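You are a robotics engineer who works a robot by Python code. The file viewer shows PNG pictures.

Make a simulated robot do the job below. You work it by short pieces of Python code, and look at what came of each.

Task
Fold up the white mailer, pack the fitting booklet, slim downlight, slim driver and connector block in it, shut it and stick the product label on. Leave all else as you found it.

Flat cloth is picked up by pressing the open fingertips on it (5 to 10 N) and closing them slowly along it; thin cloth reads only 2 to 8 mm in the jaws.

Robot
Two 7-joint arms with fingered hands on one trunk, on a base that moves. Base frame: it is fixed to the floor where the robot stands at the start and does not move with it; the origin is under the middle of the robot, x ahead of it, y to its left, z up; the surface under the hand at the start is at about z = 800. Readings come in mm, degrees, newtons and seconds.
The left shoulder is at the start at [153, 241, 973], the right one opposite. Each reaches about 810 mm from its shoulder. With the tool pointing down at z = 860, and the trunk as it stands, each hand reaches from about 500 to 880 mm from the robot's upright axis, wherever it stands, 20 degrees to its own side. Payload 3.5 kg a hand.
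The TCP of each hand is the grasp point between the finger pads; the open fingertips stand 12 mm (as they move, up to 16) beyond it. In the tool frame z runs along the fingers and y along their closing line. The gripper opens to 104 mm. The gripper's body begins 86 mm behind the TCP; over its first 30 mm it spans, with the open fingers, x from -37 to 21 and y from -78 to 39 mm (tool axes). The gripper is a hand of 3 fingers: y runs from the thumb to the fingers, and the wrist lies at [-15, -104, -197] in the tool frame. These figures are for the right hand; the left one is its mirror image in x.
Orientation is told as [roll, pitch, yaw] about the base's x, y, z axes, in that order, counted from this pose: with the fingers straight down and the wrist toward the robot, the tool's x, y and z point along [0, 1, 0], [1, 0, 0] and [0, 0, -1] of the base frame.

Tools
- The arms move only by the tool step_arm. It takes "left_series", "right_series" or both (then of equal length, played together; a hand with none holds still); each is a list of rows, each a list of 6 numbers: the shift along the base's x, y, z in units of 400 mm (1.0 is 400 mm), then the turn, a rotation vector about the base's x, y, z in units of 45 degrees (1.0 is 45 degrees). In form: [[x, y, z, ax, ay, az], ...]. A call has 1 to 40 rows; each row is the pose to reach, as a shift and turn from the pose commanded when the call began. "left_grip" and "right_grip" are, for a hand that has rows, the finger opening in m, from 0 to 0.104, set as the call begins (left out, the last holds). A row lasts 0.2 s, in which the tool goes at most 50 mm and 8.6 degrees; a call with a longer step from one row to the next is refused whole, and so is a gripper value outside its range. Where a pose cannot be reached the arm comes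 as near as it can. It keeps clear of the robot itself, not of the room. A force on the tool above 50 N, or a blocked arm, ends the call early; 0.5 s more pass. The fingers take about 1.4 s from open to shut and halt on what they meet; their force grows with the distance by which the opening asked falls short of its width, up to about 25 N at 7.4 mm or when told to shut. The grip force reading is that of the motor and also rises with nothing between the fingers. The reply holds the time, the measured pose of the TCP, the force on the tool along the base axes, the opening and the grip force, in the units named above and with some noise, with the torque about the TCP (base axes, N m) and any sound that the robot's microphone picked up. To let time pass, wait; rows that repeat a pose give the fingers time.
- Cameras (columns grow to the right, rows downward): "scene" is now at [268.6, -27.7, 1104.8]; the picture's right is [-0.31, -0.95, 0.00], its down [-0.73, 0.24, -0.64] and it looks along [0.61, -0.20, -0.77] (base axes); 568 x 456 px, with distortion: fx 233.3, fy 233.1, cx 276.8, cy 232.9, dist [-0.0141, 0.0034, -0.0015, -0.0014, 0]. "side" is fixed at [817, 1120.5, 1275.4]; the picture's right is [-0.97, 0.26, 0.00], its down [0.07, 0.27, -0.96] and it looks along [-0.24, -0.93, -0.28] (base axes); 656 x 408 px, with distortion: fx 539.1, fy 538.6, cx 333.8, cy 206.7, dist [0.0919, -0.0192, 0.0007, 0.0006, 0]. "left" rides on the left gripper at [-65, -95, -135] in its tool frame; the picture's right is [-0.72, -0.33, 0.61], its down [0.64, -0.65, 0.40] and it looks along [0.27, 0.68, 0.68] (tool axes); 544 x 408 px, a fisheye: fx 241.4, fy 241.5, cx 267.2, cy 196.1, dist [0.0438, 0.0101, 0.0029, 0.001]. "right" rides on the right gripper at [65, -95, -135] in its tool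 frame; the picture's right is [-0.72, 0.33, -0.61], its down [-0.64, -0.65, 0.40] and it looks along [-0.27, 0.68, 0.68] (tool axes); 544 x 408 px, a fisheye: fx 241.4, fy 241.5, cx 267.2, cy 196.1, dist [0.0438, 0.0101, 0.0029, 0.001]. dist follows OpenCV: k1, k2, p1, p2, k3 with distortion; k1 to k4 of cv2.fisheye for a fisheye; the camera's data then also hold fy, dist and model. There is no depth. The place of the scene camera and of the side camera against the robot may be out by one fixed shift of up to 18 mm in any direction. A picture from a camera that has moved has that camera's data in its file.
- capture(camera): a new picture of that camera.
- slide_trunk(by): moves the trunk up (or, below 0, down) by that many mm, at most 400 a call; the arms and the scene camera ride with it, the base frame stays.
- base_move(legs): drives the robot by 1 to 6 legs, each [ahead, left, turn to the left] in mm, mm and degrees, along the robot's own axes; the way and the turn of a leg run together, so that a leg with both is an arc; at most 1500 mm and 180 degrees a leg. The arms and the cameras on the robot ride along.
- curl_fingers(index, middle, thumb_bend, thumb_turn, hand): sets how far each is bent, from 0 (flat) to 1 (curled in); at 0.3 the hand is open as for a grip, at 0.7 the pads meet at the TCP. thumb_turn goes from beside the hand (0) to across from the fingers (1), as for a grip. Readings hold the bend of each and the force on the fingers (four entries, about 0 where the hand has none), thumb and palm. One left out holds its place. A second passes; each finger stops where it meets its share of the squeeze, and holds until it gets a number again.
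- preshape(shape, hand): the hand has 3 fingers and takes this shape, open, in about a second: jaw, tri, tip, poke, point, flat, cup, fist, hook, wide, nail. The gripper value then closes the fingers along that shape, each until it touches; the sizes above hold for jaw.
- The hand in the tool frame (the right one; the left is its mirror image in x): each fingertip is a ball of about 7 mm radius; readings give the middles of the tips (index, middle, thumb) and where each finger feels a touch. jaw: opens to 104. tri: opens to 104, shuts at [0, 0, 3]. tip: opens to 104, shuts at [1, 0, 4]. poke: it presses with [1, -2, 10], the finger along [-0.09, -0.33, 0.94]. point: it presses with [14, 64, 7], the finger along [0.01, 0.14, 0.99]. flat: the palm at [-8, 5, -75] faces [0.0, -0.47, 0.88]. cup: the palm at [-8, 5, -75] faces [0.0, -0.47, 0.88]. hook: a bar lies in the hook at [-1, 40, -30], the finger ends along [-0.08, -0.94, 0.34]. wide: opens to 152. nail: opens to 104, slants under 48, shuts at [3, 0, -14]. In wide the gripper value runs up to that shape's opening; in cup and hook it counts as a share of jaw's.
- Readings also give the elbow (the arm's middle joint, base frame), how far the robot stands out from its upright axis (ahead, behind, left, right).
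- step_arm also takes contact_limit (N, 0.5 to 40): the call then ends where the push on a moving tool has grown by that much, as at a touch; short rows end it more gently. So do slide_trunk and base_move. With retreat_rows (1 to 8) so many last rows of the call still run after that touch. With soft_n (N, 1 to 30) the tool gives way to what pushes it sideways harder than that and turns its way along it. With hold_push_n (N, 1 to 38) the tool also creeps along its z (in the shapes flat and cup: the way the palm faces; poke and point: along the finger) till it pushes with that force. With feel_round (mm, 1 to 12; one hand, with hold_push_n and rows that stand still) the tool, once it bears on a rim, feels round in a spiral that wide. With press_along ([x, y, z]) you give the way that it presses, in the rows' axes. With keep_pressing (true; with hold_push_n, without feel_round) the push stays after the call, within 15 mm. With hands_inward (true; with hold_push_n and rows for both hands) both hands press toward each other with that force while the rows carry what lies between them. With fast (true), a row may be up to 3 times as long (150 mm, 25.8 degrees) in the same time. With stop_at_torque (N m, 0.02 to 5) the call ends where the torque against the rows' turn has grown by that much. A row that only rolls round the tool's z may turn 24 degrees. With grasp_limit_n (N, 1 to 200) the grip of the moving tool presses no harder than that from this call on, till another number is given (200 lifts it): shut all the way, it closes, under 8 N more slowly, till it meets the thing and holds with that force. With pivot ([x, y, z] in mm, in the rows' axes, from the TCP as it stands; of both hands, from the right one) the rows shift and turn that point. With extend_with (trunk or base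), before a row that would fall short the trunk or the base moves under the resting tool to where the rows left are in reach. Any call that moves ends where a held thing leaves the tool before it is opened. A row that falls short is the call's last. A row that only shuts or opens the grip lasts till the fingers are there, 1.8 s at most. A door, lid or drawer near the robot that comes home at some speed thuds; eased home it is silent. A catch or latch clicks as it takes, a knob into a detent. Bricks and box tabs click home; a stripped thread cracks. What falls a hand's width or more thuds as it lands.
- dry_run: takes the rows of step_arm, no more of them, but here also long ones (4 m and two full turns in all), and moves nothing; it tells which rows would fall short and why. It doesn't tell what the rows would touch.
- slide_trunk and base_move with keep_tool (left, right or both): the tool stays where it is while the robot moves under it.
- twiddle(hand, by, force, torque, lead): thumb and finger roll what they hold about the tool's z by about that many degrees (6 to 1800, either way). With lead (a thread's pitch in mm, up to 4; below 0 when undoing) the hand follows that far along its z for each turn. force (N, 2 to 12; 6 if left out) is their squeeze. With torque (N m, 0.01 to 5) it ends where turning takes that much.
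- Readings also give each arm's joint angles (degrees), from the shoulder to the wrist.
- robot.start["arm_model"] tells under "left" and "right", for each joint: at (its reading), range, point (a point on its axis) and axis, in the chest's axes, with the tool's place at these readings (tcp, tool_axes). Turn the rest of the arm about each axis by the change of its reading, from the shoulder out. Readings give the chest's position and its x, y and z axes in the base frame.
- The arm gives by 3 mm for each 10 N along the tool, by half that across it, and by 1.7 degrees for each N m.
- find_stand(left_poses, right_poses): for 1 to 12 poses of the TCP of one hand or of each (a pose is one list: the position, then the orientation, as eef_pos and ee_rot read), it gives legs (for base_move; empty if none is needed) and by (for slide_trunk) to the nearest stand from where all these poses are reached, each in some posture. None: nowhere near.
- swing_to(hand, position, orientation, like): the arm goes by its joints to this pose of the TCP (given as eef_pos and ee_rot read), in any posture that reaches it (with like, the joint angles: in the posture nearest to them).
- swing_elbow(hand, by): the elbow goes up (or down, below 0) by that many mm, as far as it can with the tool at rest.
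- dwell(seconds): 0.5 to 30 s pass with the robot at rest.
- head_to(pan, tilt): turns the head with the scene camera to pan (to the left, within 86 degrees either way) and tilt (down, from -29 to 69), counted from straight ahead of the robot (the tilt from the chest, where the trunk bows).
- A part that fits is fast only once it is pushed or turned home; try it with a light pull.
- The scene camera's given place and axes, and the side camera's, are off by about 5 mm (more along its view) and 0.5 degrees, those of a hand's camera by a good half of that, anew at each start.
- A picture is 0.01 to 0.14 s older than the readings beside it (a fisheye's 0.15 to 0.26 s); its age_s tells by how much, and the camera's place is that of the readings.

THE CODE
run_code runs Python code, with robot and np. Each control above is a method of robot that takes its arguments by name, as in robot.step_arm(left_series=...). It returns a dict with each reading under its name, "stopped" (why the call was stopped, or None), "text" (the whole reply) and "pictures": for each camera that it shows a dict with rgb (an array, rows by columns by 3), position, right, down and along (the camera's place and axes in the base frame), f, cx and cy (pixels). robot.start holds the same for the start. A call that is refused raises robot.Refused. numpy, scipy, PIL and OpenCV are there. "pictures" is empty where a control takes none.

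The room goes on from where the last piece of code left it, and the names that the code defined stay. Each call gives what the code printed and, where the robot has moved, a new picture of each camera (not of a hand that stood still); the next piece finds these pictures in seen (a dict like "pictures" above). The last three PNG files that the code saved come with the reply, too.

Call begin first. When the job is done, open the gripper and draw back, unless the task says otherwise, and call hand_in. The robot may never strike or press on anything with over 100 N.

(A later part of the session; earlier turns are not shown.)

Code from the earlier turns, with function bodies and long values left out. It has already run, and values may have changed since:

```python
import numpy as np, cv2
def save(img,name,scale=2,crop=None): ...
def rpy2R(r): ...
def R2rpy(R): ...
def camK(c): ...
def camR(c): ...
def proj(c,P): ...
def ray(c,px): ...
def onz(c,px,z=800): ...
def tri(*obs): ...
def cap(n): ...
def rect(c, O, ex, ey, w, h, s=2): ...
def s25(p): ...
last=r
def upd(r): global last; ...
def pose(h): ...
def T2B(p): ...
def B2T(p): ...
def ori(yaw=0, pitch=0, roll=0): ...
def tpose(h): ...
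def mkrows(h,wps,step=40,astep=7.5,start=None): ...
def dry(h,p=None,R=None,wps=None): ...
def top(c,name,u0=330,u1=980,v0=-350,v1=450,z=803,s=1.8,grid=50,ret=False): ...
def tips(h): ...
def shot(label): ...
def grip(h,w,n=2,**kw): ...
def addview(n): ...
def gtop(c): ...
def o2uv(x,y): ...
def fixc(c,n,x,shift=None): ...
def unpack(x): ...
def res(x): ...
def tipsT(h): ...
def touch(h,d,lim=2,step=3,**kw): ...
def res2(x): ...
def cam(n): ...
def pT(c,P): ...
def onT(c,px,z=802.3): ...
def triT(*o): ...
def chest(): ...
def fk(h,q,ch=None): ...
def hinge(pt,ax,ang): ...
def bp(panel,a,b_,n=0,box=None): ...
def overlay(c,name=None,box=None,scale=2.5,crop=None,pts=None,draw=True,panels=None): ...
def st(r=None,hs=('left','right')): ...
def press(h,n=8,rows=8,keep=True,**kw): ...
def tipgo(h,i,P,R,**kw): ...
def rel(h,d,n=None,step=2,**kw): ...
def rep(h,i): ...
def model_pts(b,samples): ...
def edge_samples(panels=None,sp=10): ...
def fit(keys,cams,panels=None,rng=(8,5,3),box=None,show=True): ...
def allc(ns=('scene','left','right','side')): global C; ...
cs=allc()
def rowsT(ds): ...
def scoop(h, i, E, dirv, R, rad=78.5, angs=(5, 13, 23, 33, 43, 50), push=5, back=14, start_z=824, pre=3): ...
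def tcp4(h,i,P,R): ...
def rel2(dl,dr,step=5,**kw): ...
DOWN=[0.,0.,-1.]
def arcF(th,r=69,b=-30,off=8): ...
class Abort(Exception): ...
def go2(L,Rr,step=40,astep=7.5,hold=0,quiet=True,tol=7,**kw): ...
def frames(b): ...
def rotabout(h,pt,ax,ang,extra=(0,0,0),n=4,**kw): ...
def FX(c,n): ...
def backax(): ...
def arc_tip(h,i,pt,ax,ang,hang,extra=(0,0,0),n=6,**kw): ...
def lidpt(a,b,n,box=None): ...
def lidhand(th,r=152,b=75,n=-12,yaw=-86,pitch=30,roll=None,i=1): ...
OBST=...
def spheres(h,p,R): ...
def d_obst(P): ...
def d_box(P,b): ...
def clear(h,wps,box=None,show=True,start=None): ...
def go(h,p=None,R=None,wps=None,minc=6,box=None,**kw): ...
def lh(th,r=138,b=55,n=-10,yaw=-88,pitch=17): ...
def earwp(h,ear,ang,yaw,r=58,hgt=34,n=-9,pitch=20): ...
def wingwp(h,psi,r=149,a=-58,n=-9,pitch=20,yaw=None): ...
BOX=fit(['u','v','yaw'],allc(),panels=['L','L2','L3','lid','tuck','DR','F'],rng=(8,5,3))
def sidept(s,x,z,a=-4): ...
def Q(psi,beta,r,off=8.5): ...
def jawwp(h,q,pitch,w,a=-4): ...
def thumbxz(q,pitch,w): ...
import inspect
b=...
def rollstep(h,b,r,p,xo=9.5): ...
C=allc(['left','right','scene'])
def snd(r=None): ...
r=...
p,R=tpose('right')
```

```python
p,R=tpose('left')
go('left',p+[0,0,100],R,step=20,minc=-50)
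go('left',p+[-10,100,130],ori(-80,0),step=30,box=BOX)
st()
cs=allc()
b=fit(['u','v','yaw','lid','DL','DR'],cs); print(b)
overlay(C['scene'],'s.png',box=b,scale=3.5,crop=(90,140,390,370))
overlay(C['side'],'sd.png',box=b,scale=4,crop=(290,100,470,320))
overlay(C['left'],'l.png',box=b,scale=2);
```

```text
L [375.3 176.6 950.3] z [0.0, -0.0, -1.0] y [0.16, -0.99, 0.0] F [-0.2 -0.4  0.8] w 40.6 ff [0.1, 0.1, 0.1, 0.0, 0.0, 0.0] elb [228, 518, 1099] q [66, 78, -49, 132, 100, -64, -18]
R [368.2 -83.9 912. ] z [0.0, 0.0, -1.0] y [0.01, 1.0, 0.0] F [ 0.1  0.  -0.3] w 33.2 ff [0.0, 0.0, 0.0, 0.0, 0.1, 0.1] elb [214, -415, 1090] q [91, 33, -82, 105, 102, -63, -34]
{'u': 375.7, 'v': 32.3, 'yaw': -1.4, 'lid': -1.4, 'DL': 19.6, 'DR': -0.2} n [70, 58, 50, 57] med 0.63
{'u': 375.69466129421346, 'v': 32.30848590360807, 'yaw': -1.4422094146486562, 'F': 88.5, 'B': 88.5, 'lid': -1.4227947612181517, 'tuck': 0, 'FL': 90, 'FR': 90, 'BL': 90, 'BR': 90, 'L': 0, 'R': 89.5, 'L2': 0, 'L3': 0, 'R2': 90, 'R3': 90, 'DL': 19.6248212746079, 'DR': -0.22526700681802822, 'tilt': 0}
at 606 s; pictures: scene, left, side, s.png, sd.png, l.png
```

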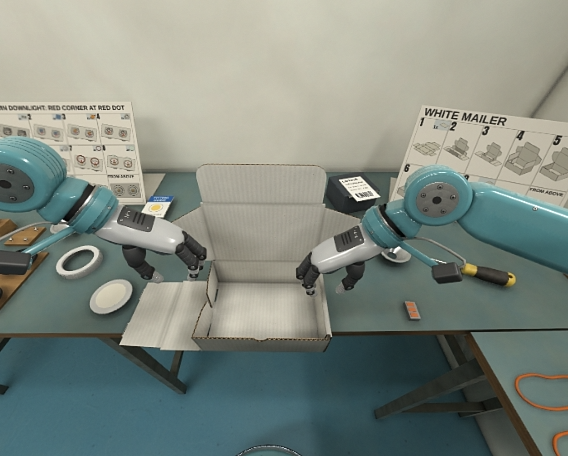

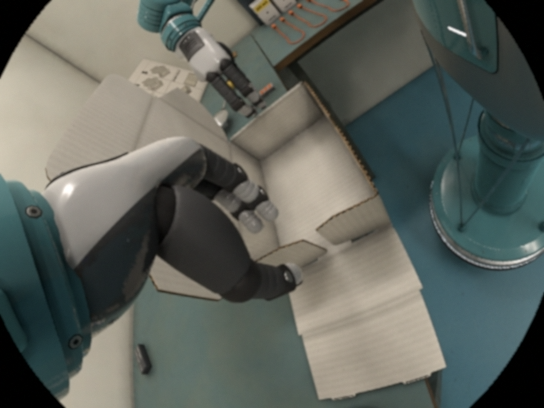

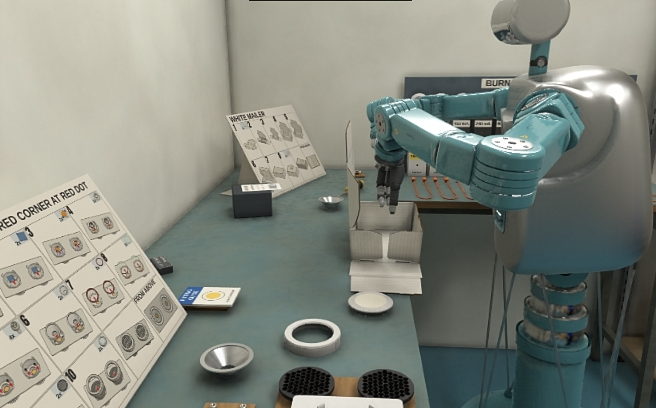

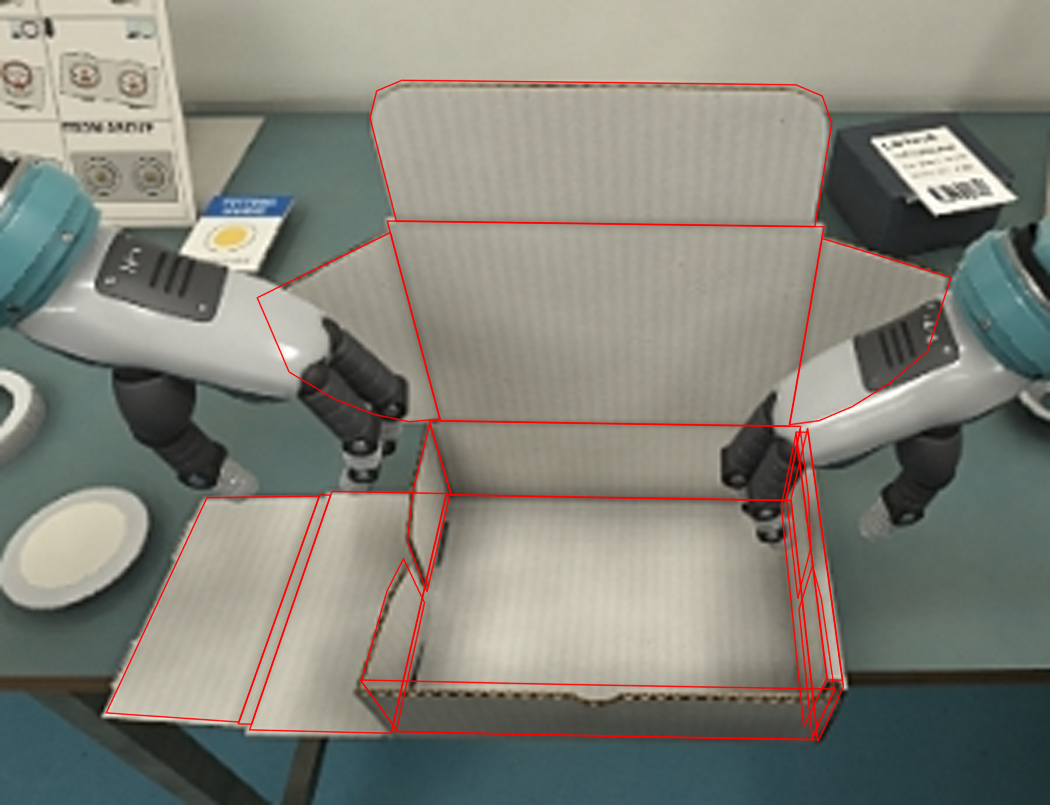

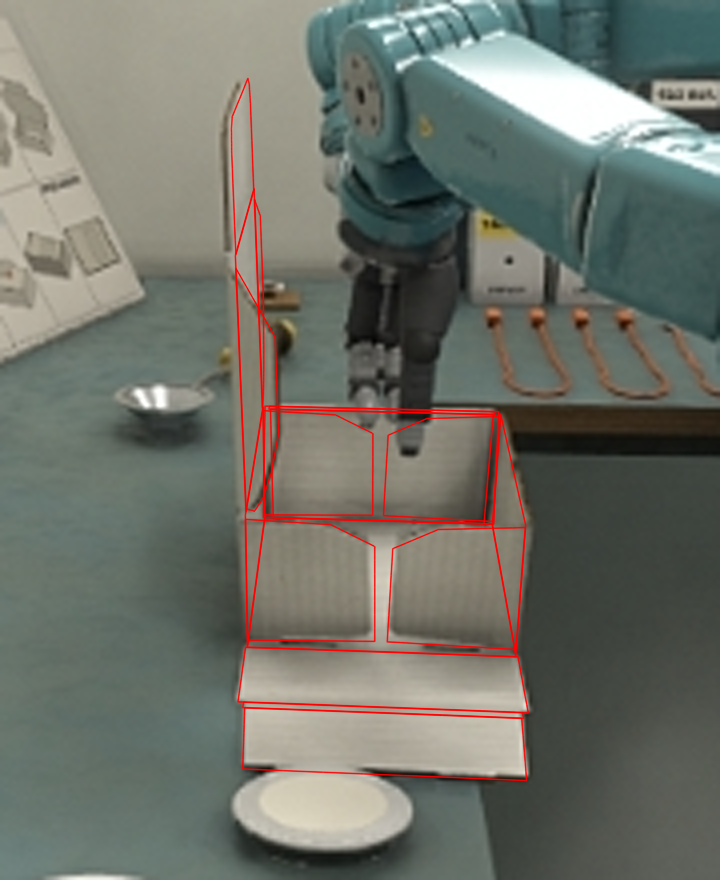

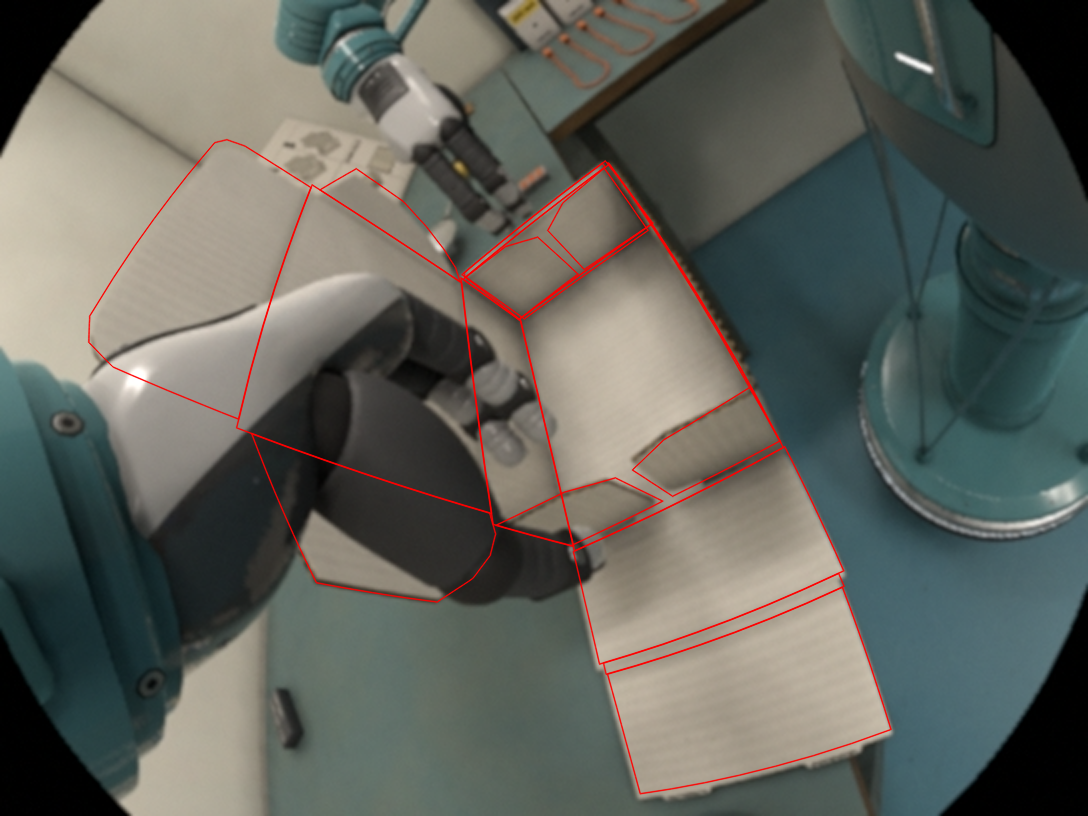

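```python
BOX.update(b)
DOWN
P=bp('base',6,-45,0)
go('right',[P[0],P[1],915],ori(80,0),step=20,grip=40,box=BOX)
go('right',[P[0],P[1],822],ori(80,0),step=20,box=BOX,minc=2)
r=press('right',18,rows=10,press_along=DOWN)
# plan the flap push
def flapwp(h,ang,lid,r=52,a=240,n=9,yaw=-75,pitch=10,i=1):
    s=1 if h=='left' else -1; k='DL' if s==1 else 'DR'
    return tcp4(h,i,bp(k,a,s*(107.5+r),n,dict(BOX,**{k:ang,'lid':lid})),ori(yaw,pitch))
grip('left',10,3)
for ang,lid in [(35,-1),(20,-1),(0,-10),(-20,-18),(-35,-22)]:
    w=flapwp('left',ang,lid); print(ang,np.round(w[0]),clear('left',[w],box=dict(BOX,DL=min(ang,20),lid=lid),start=w,show=False))
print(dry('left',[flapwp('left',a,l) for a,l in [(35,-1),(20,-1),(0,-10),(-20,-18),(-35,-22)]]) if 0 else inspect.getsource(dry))
```

```text
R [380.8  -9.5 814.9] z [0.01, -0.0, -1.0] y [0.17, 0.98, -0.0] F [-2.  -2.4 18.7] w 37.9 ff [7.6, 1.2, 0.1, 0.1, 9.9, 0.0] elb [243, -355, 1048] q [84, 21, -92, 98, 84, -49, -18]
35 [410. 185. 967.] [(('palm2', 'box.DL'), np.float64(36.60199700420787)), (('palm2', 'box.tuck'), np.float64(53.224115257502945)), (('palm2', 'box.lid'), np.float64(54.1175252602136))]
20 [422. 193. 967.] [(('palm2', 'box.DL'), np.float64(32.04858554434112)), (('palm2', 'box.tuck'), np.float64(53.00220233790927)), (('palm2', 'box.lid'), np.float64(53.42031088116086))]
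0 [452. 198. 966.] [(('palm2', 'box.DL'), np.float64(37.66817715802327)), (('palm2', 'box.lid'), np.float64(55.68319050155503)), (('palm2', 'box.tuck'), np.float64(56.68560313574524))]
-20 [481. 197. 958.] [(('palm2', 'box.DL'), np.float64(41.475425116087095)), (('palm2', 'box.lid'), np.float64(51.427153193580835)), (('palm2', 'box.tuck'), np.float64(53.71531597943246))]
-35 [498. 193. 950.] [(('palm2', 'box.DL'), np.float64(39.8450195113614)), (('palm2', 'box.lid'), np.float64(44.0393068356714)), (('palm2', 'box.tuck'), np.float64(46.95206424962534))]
at 613 s; pictures: scene, right, left, side
```

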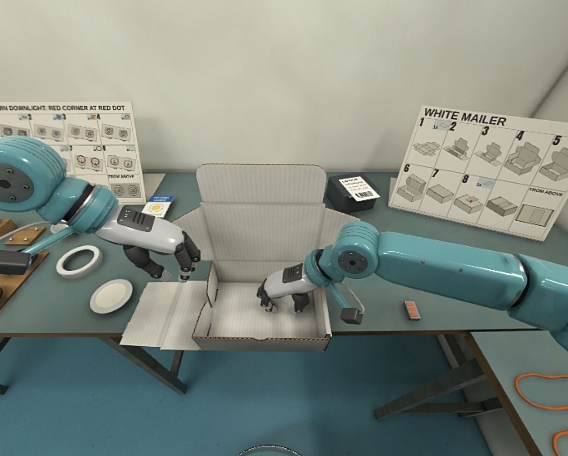

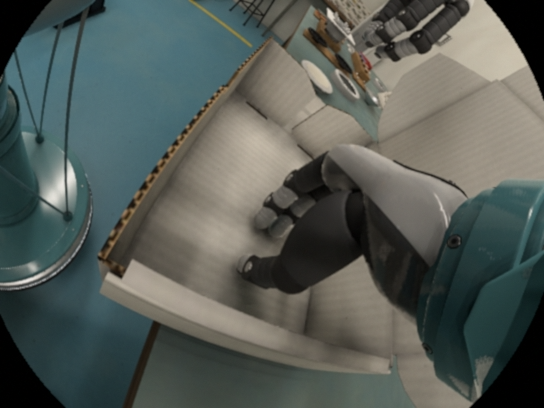

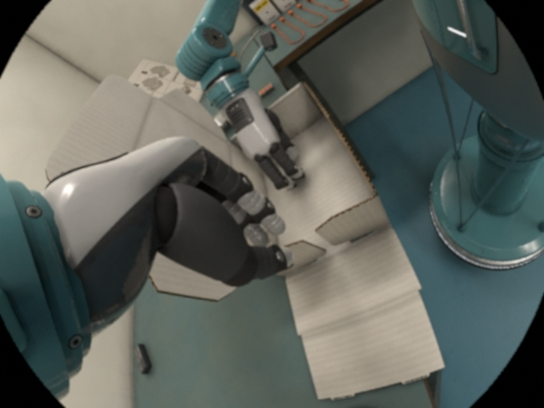

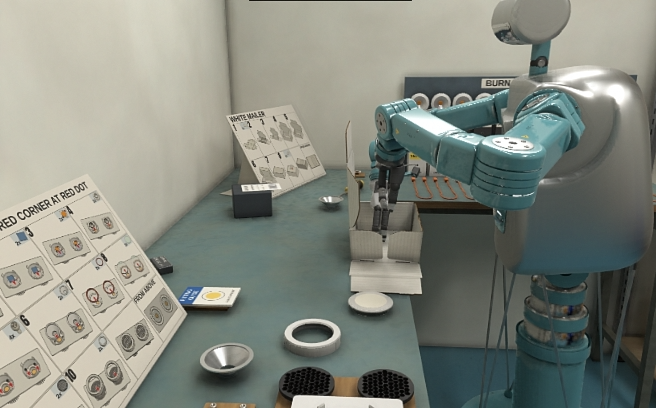

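```python
go('left',wps=[flapwp('left',45,-1,yaw=-85,pitch=20)],step=20,box=BOX)
go('left',wps=[flapwp('left',20,-1,yaw=-88,pitch=20),flapwp('left',0,-10,yaw=-92,pitch=20),flapwp('left',-20,-16,yaw=-98,pitch=20)],step=8,astep=3,minc=-50,quiet=False)
cs=allc(); b=fit(['lid','DL'],cs,box=dict(BOX,lid=-16,DL=-20),rng=(12,8,5,3),panels=['lid','tuck','DL','DR'])
overlay(C['side'],'sd.png',box=b,scale=4,crop=(290,100,470,320))
overlay(C['scene'],'s.png',box=b,scale=3.5,crop=(90,140,390,370));
```

```text
L [481.5 201.3 956. ] z [-0.04, -0.34, -0.94] y [-0.13, -0.93, 0.34] F [-1.8  0.5  0.7] w 8.8 ff [0.0, 1.4, 0.0, 0.0, 0.0, 0.0] elb [270, 484, 1065] q [67, 65, -48, 91, 129, -76, -69]
{'lid': -14.0, 'DL': -18.0} n [22, 2, 2, 12] med 0.49
at 617 s; pictures: scene, left, side, sd.png, s.png
```

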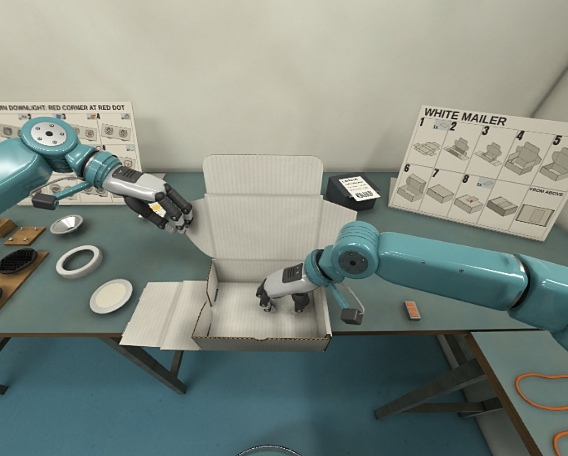

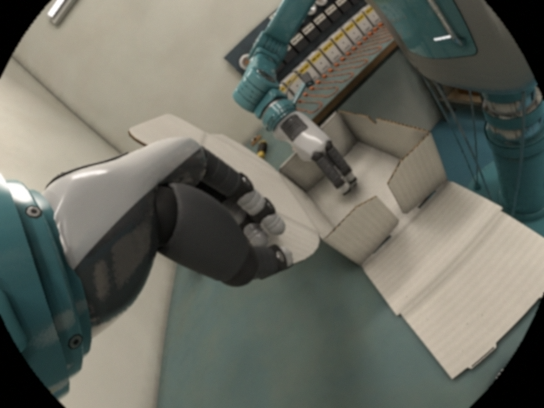

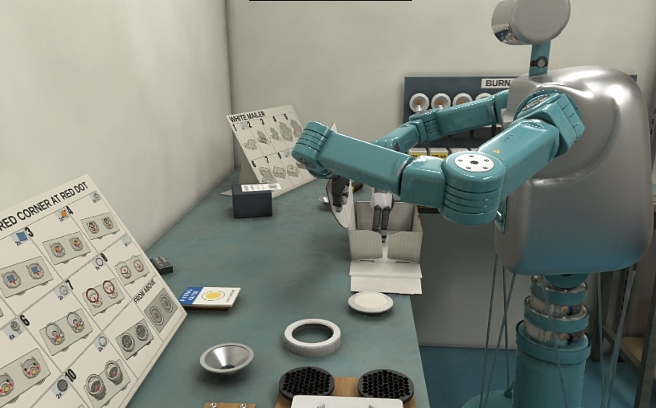

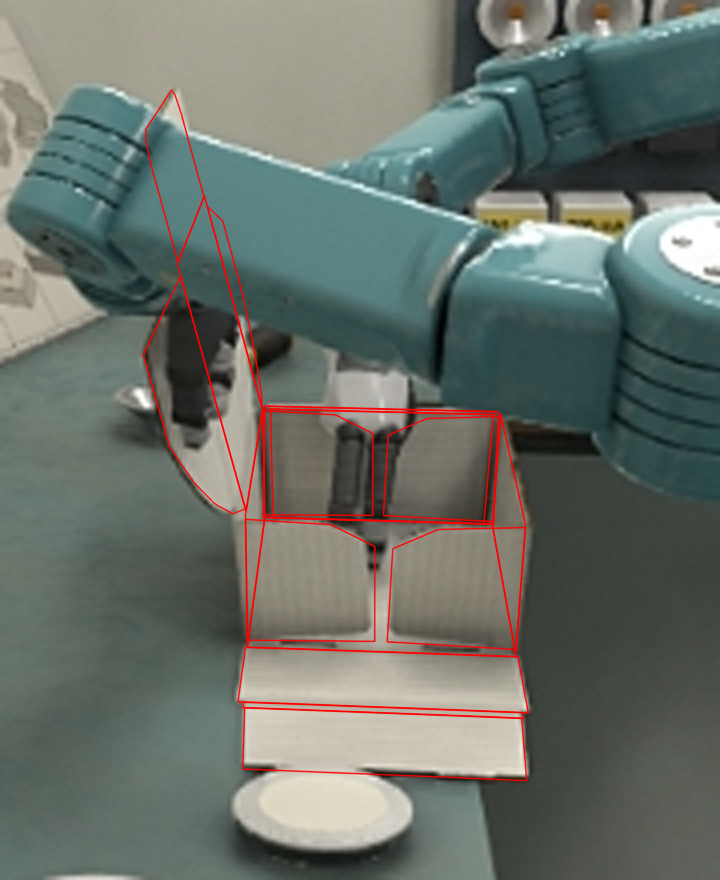

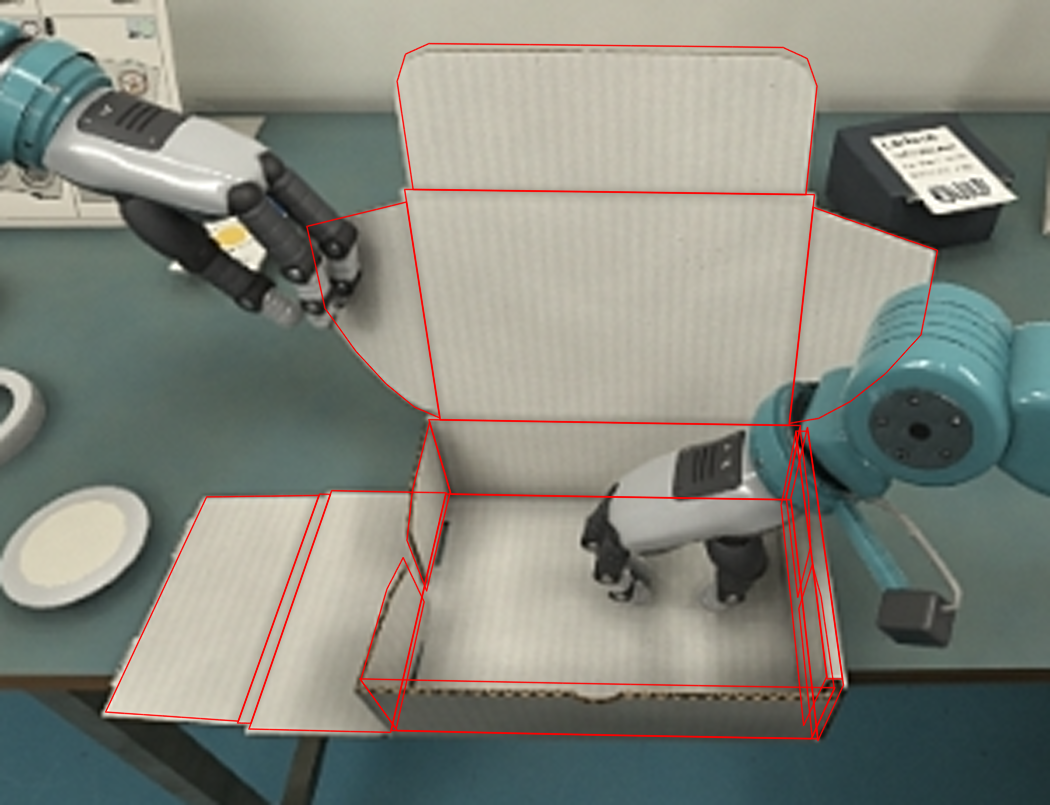

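```python
go('left',wps=[flapwp('left',-30,-16,r=48,yaw=-98,pitch=20),flapwp('left',-43,-17,r=45,yaw=-98,pitch=22)],step=6,astep=3,minc=-50,quiet=False,hold=2)
cs=allc(); b=fit(['lid','DL'],cs,box=dict(BOX,lid=-16,DL=-38),rng=(12,8,5,3),panels=['lid','tuck','DL','DR'])
go('left',wps=[flapwp('left',-20,-14,r=48,yaw=-95,pitch=20),flapwp('left',10,-5,yaw=-88,pitch=20),flapwp('left',45,-1,yaw=-85,pitch=20)],step=12,minc=-50)
p,R=tpose('left'); go('left',[340,260,950],ori(-85,20),step=25,box=BOX)
cs=allc(); b=fit(['u','v','yaw','lid','DL','DR'],cs,box=dict(BOX,lid=-5,DL=0),rng=(12,8,5,3))
overlay(C['side'],'sd.png',box=b,scale=4,crop=(290,100,470,320))
overlay(C['left'],'l.png',box=b,scale=2);
```

```text
L [500.4 191.5 954. ] z [-0.05, -0.37, -0.93] y [-0.12, -0.92, 0.37] F [-2.1  2.3 -0.4] w 9.6 ff [0.0, 2.9, 0.0, 0.1, 0.0, 0.1] elb [285, 469, 1058] q [68, 61, -48, 86, 128, -78, -70]
{'lid': -17.3, 'DL': -36.0} n [20, 4, 1, 15] med 0.95
{'u': 378.8, 'v': 27.5, 'yaw': -2.2, 'lid': -9.2, 'DL': -4.7, 'DR': 27.1} n [75, 34, 62, 39] med 1.16
at 623 s; pictures: scene, left, side, sd.png, l.png
```

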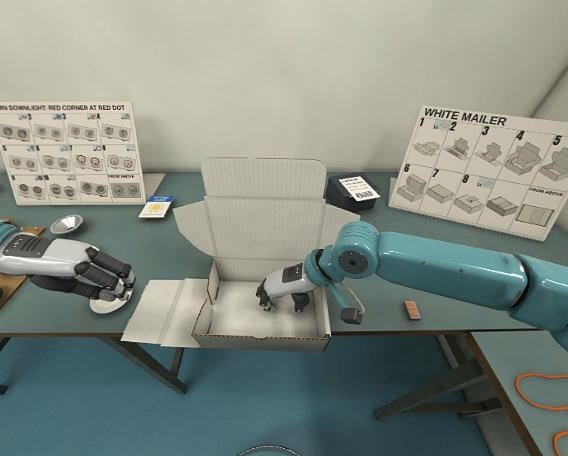

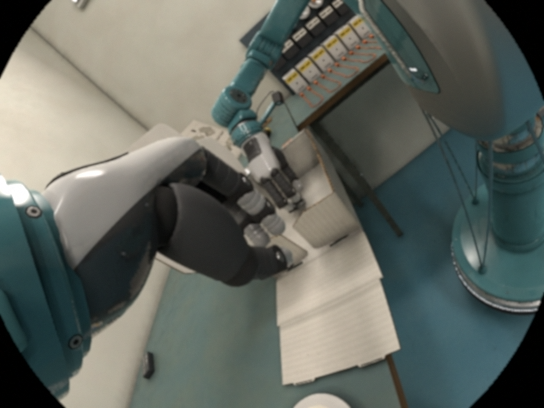

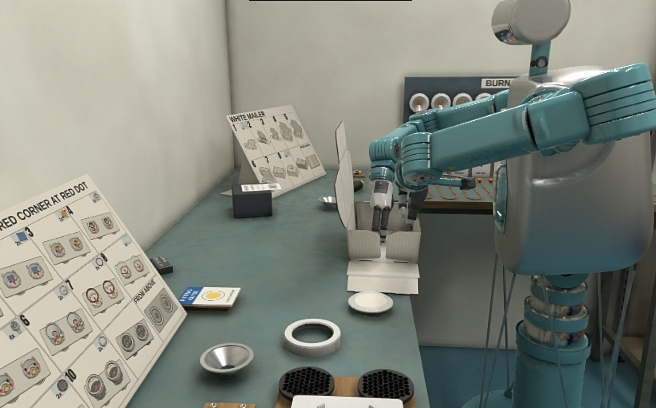

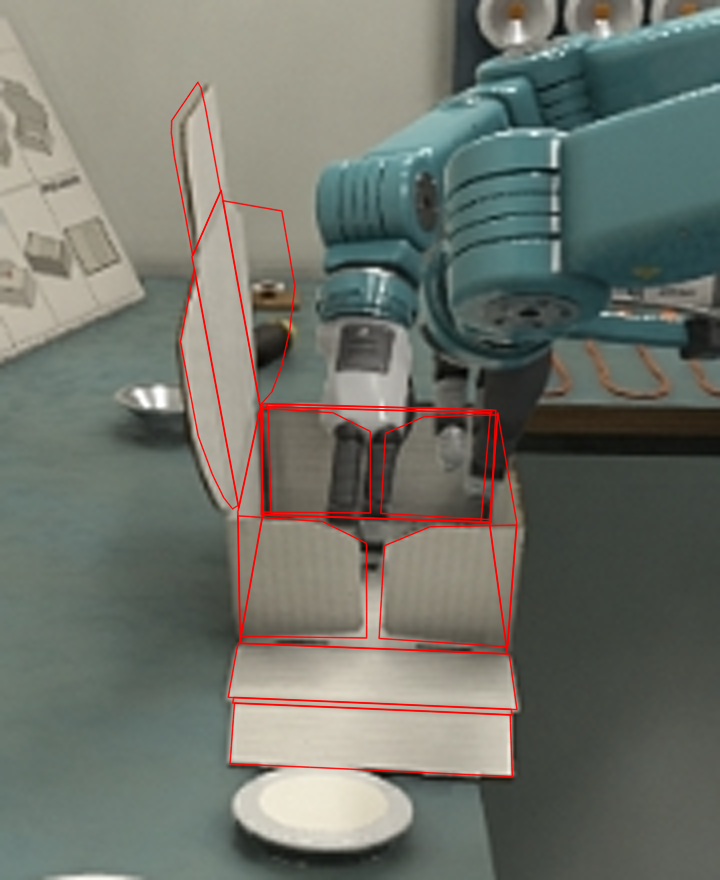

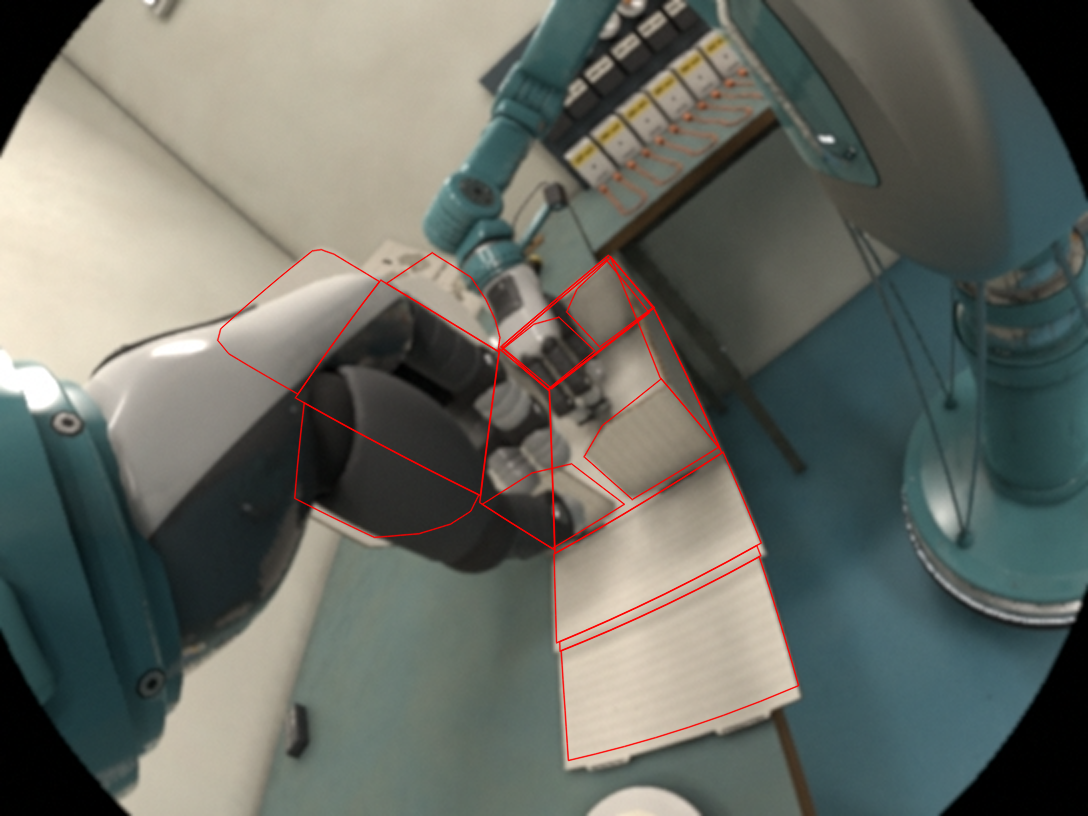

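```python
st()
b=fit(['u','v','yaw'],cs,box=dict(BOX,lid=-8,DL=-5,DR=0,u=378,yaw=-2.2),rng=(4,3,2),panels=['base','L','L2','L3','F','R'])
b=fit(['lid','DL'],cs,box=b,rng=(4,3,2),panels=['lid','tuck','DL','DR'])
BOX.update(b)
print(bp('L3',-73,281,0),bp('L3',-73,267,0),bp('L',-77,197,0))
overlay(C['scene'],'s.png',box=b,scale=3.5,crop=(90,140,390,370))
top(C['left'],'t.png',280,500,130,420,z=801,s=4)
print(OBST['down'])
```

```text
L [339.5 258.6 949. ] z [0.03, -0.34, -0.94] y [0.08, -0.94, 0.34] F [0.1 0.1 0.1] w 9.6 ff [0.1, 0.1, 0.0, 0.1, 0.1, 0.0] elb [109, 546, 1197] q [55, 109, -61, 128, 155, -47, -88]
R [381.3  -8.3 813.8] z [0.01, 0.0, -1.0] y [0.17, 0.98, 0.0] F [ 0.6  0.3 18.7] w 36.6 ff [5.1, 2.4, 0.0, 0.1, 11.9, 0.0] elb [244, -360, 1046] q [84, 21, -92, 98, 84, -48, -18]
{'u': 378.8, 'v': 28.5, 'yaw': -2.2} n [29, 26, 30, 19] med 0.54
{'lid': -9.3, 'DL': -4.3} n [25, 2, 14] med 0.67
[316.6 312.1 801.3] [316.  298.1 801.3] [309.4 228.3 801.3]
('c', 412, 370, 45, 818)
at 623 s; pictures: s.png, t.png
```

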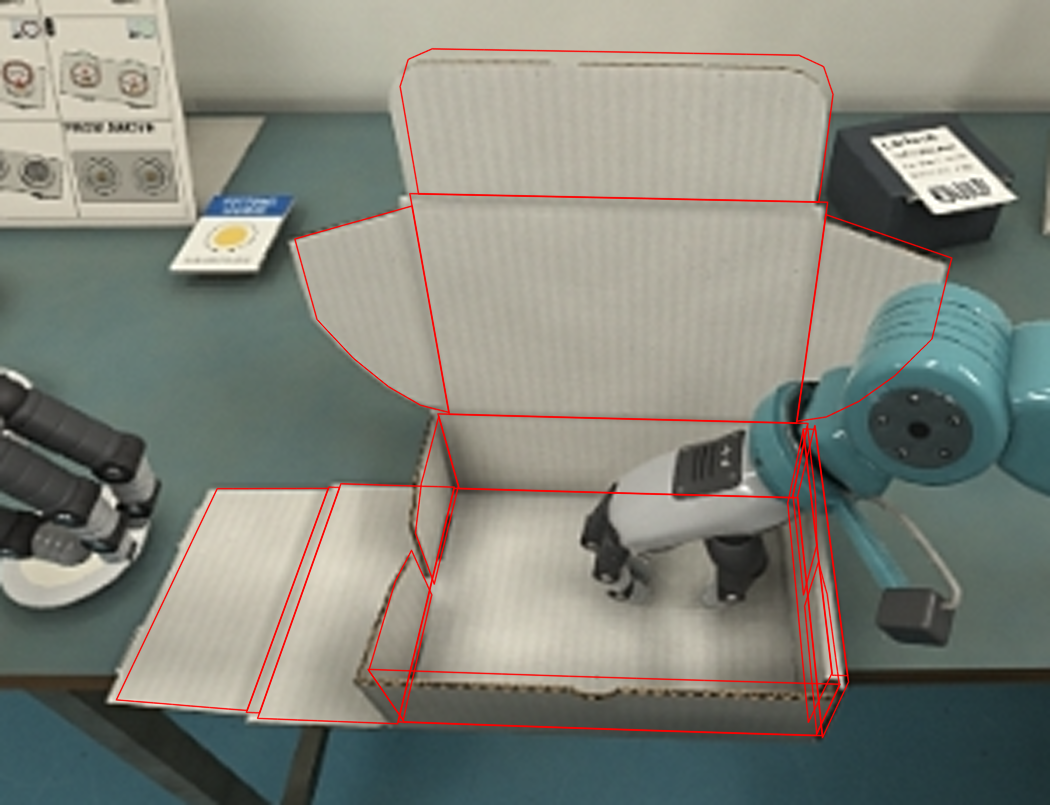

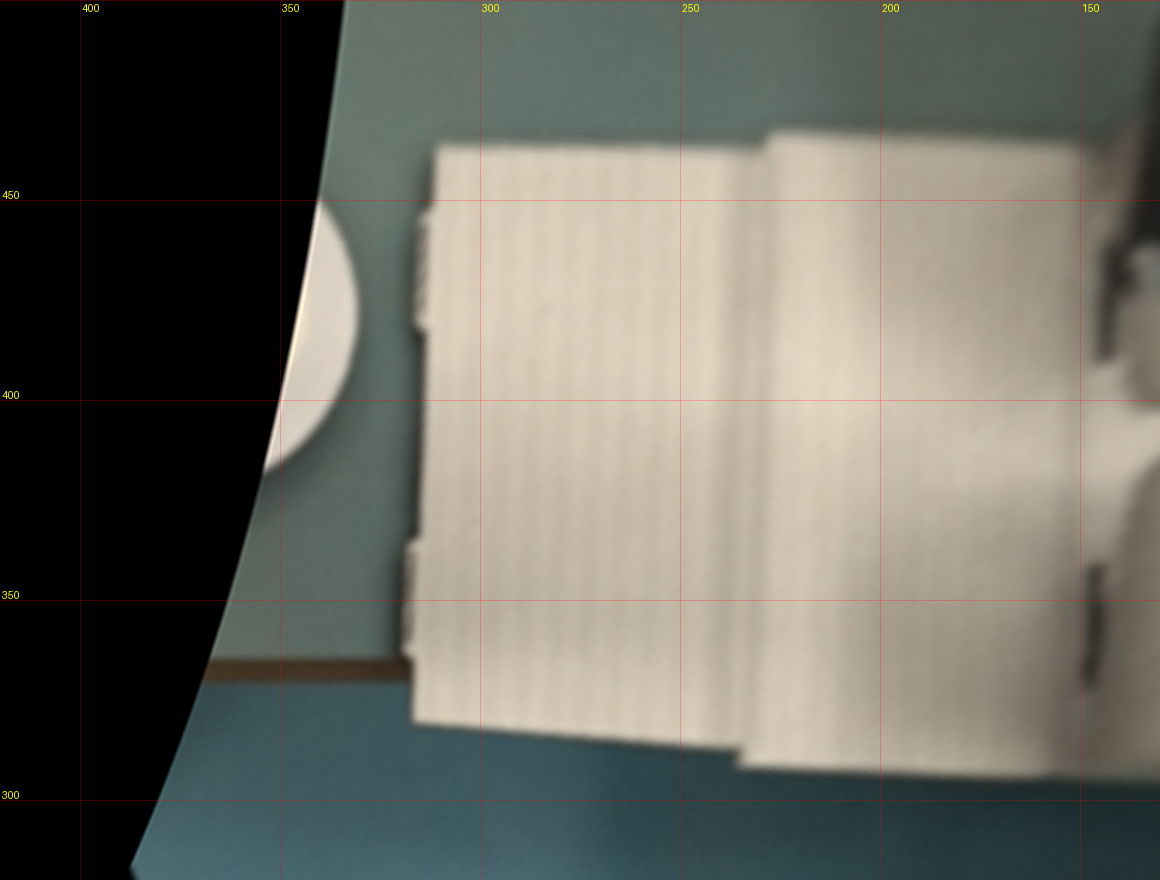

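```python
BOX.update(v=31.5,lid=-7,F=87.5,B=87.5)
go('left',[325,310,900],ori(-80,15),step=25,box=BOX)
upd(robot.preshape(shape='nail',hand='left')); grip('left',45,6)
upd(robot.curl_fingers(index=0.95,hand='left')); upd(robot.dwell(seconds=0.6))
print(last['left_bend'],tips('left')); st(last,('left',))
for a in [(0,182,-68,30),(0,182,-68,-13),(0,149,-68,-13),(8,149,-66,-9),(20,149,-60,-9),(50,149,-58,-9),(96,149,-58,-9)]:
    w=wingwp('left',*a,yaw=-80); print(a,np.round(w[0]),np.round(w[0]+tips('left')@w[1].T).tolist(),[(k,round(v)) for k,v in clear('left',[w],box=dict(BOX,L=a[0]),start=w,show=False)])
```

```text
[0.94, 0.93, 0.4, 1.0] [[ -5.1 -11.  -47.4]
 [  9.   -3.4 -47.4]
 [ -0.9 -30.1 -15.6]]
L [325.7 311.7 900.8] z [0.04, -0.26, -0.97] y [0.17, -0.95, 0.26] F [ 0.5 -0.2  0. ] w 22.7 ff [0.1, 0.1, 0.0, 0.1, 0.0, 0.0] elb [86, 550, 1202] q [58, 113, -75, 125, 153, -45, -95]
(0, 182, -68, 30) [329. 301. 827.] [[319.0, 326.0, 868.0], [334.0, 322.0, 870.0], [322.0, 334.0, 831.0]] [(('palm2', 'down'), 84), (('palm', 'down'), 89), (('palm2', 'box.L3'), 89)]
(0, 182, -68, -13) [329. 301. 784.] [[319.0, 326.0, 825.0], [334.0, 322.0, 827.0], [322.0, 334.0, 788.0]] [(('palm2', 'box.L3'), 46), (('palm2', 'table'), 47), (('palm2', 'down'), 49)]
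(0, 149, -68, -13) [328. 268. 784.] [[318.0, 293.0, 825.0], [333.0, 289.0, 827.0], [321.0, 301.0, 788.0]] [(('palm2', 'box.L3'), 46), (('palm2', 'table'), 47), (('palm', 'down'), 55)]
(8, 149, -66, -9) [330. 268. 809.] [[320.0, 293.0, 850.0], [335.0, 288.0, 852.0], [323.0, 301.0, 813.0]] [(('palm2', 'box.L3'), 50), (('palm', 'box.L3'), 60), (('palm2', 'table'), 72)]
(20, 149, -60, -9) [336. 262. 839.] [[326.0, 287.0, 880.0], [341.0, 282.0, 883.0], [329.0, 295.0, 844.0]] [(('palm2', 'box.L3'), 48), (('palm', 'box.L3'), 58), (('palm2', 'box.L2'), 84)]
(50, 149, -58, -9) [336. 221. 905.] [[326.0, 247.0, 946.0], [341.0, 242.0, 949.0], [329.0, 254.0, 910.0]] [(('palm2', 'box.L3'), 43), (('palm', 'box.L3'), 58), (('ring', 'box.L3'), 89)]
(96, 149, -58, -9) [332. 112. 946.] [[322.0, 137.0, 987.0], [337.0, 133.0, 989.0], [325.0, 145.0, 950.0]] [(('palm2', 'box.L3'), 46), (('palm', 'box.L3'), 66), (('ring', 'box.L3'), 100)]
at 630 s; pictures: scene, left, side
```

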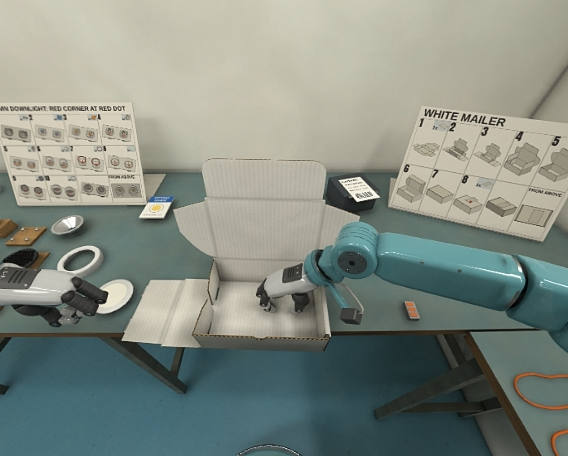

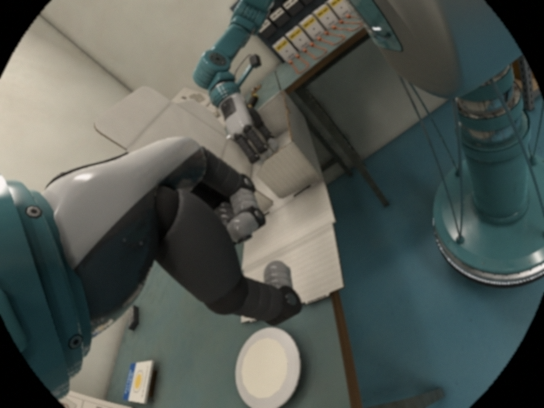

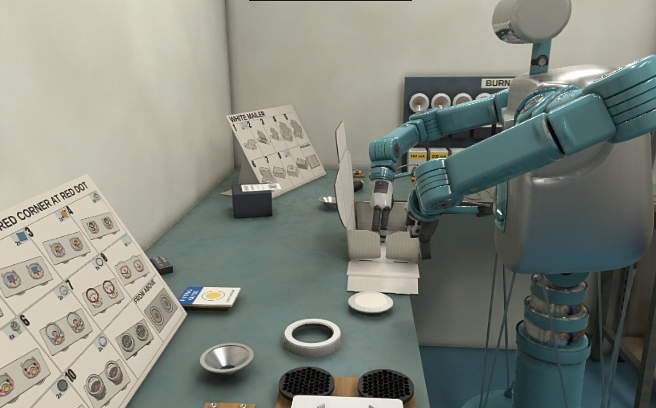

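```python
Y=-80
go('left',wps=[wingwp('left',0,184,-68,30,yaw=Y)],step=20,box=BOX)
go('left',wps=[wingwp('left',0,184,-68,-13,yaw=Y)],step=6,box=BOX,contact_limit=4,quiet=False); print(np.round(tipsT('left')[2],1))
go('left',wps=[wingwp('left',0,149,-68,-13,yaw=Y)],step=6,box=BOX,contact_limit=4,quiet=False); print(np.round(tipsT('left')[2],1))
```

```text
L [327.9 304.8 786.2] z [0.06, -0.34, -0.94] y [0.16, -0.93, 0.34] F [-0.   1.  -0.2] w 23.9 ff [0.0, 0.0, 0.0, 0.0, 0.1, 0.0] elb [136, 549, 1136] q [66, 98, -102, 112, 165, -38, -122]
[321.1 337.7 790.6]
L [327.  267.  782.1] z [0.06, -0.34, -0.94] y [0.16, -0.93, 0.34] F [-0.8 -0.4 -0.5] w 23.9 ff [0.0, 0.1, 0.0, 0.1, 0.1, 0.0] elb [151, 548, 1128] q [65, 95, -101, 117, 163, -31, -119]
[320.2 300.  786.5]
at 635 s; pictures: scene, left, side
```

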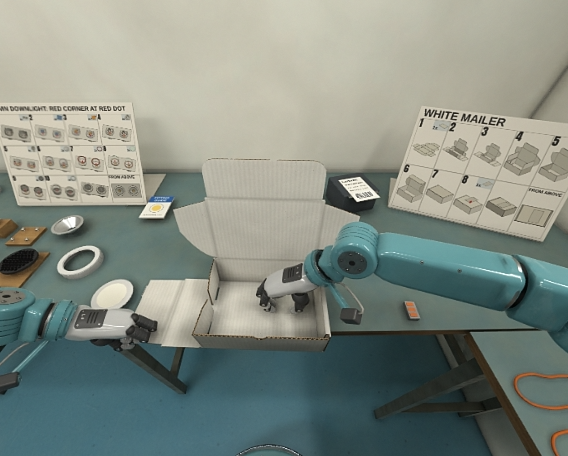

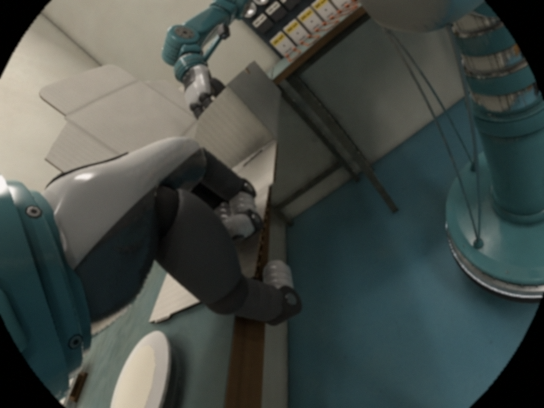

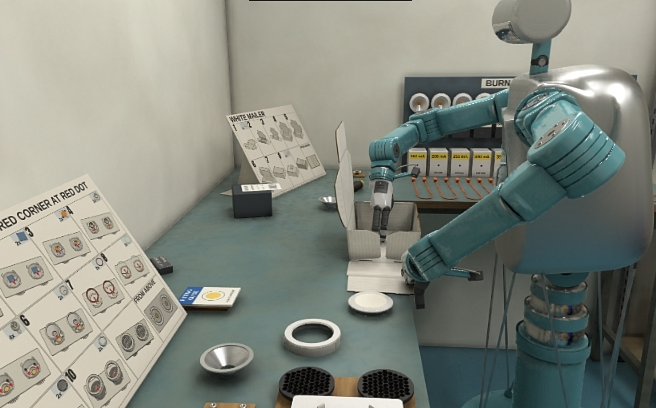

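```python
r=rel('left',[4,0,0],n=4,contact_limit=2); st(r,('left',)); print(np.round(tipsT('left')[2],1))
go('left',wps=[wingwp('left',4,149,-65,-9,yaw=Y),wingwp('left',8,149,-63,-9,yaw=Y),wingwp('left',14,149,-60,-9,yaw=Y),wingwp('left',20,149,-58,-9,yaw=Y)],step=5,minc=-50,quiet=False); print(np.round(tipsT('left')[2],1))
```

```text
L [330.6 267.5 783.3] z [0.06, -0.33, -0.94] y [0.17, -0.93, 0.34] F [0.5 0.1 0. ] w 23.9 ff [0.0, 0.0, 0.0, 0.0, 0.1, 0.0] elb [151, 545, 1125] q [65, 94, -100, 116, 163, -31, -118]
[323.8 300.4 787.7]
L [339.2 260.9 838.2] z [0.06, -0.34, -0.94] y [0.17, -0.92, 0.34] F [-0.4 -0.1 -0.7] w 24.1 ff [0.0, 0.1, 0.0, 0.1, 0.8, 0.0] elb [127, 552, 1140] q [69, 101, -93, 123, 152, -34, -100]
[332.6 294.3 841.6]
at 640 s; pictures: scene, left, side
```

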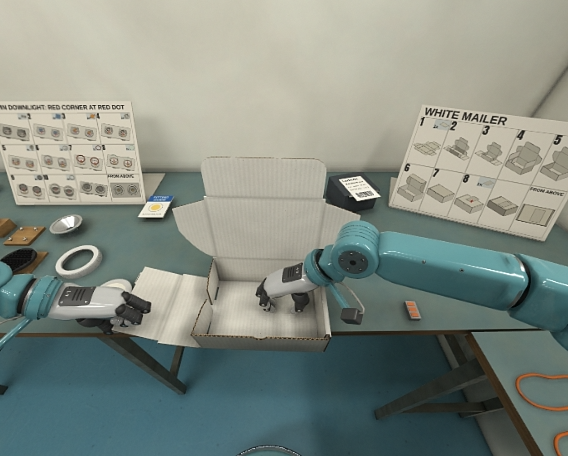

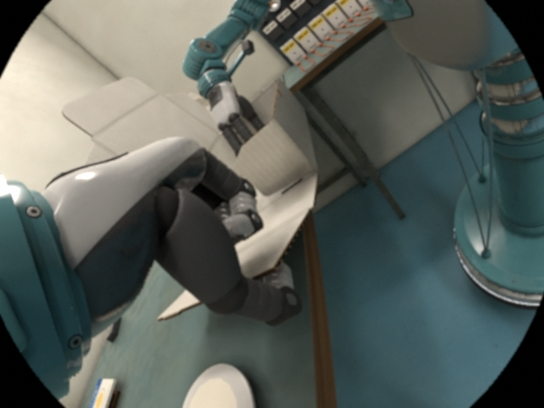

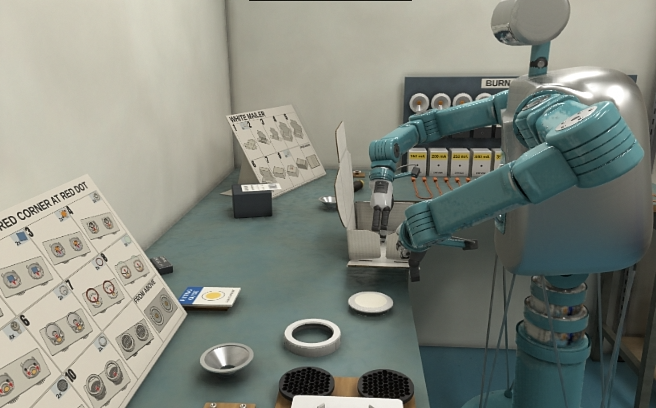

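```python
go('left',wps=[wingwp('left',p,149,-48,-9,yaw=Y) for p in (30,40,50,60,70,80)],step=12,minc=-50,quiet=False); print(np.round(tipsT('left')[2],1))
go('left',wps=[wingwp('left',p,149,-48,-9,yaw=Y) for p in (86,91,95)],step=5,minc=-50,quiet=False,hold=2); print(np.round(tipsT('left')[2],1))
cs=allc(); overlay(C['scene'],'s.png',box=dict(BOX,L=89,L2=5,L3=5),scale=3.5,crop=(90,140,390,370))
go('left',wps=[wingwp('left',p,149,-48,-9,yaw=Y) for p in (85,75,65,55,45,35)],step=12,minc=-50,quiet=False)
go('left',wps=[wingwp('left',33,190,-48,-9,yaw=Y)],step=12,minc=-50,quiet=False)
go('left',wps=[wingwp('left',42,215,-30,10,yaw=Y)],step=15,minc=-50,quiet=False)
cs=allc(); b=fit(['L','L2','u','v','yaw'],cs,box=dict(BOX,L=44,L2=2),rng=(8,5,3)); 
overlay(C['scene'],'s2.png',box=b,scale=3.5,crop=(90,140,390,370))
overlay(C['left'],'l.png',box=b,scale=2);
```

```text
L [341.6 152.2 944.3] z [0.06, -0.34, -0.94] y [0.16, -0.93, 0.34] F [ 0.4  0.7 -0.1] w 24.2 ff [0.0, 0.1, 0.0, 0.1, 0.8, 0.1] elb [166, 546, 1132] q [68, 93, -67, 140, 117, -32, -41]
[335.3 185.6 947.6]
L [341.8 114.8 946.4] z [0.05, -0.34, -0.94] y [0.16, -0.92, 0.34] F [ 0.2 -0.   1.5] w 24.1 ff [0.0, 0.1, 0.0, 0.0, 0.7, 0.1] elb [203, 530, 1112] q [69, 84, -65, 142, 100, -32, -20]
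[335.3 148.2 949.7]
L [346.6 246.7 875.7] z [0.06, -0.34, -0.94] y [0.16, -0.92, 0.35] F [-1.  -0.7  0.6] w 24.1 ff [0.2, 0.1, 0.1, 0.0, 0.0, 0.0] elb [124, 552, 1153] q [67, 102, -84, 127, 147, -35, -89]
L [347.7 281.6 894.3] z [0.06, -0.34, -0.94] y [0.16, -0.92, 0.34] F [-0.3  0.2  0. ] w 24.1 ff [0.0, 0.0, 0.0, 0.0, 0.1, 0.1] elb [102, 552, 1160] q [74, 106, -88, 123, 149, -43, -91]
L [366.5 268.8 949. ] z [0.06, -0.34, -0.94] y [0.17, -0.92, 0.34] F [ 0.2  0.1 -0.6] w 24.1 ff [0.0, 0.0, 0.0, 0.0, 0.0, 0.1] elb [106, 556, 1162] q [76, 105, -77, 123, 146, -48, -77]
{'L': 50.2, 'L2': -11.0, 'u': 377.9, 'v': 26.9, 'yaw': -1.0} n [83, 7, 34, 11] med 0.94
at 653 s; pictures: scene, left, side, s.png, s2.png, l.png
```

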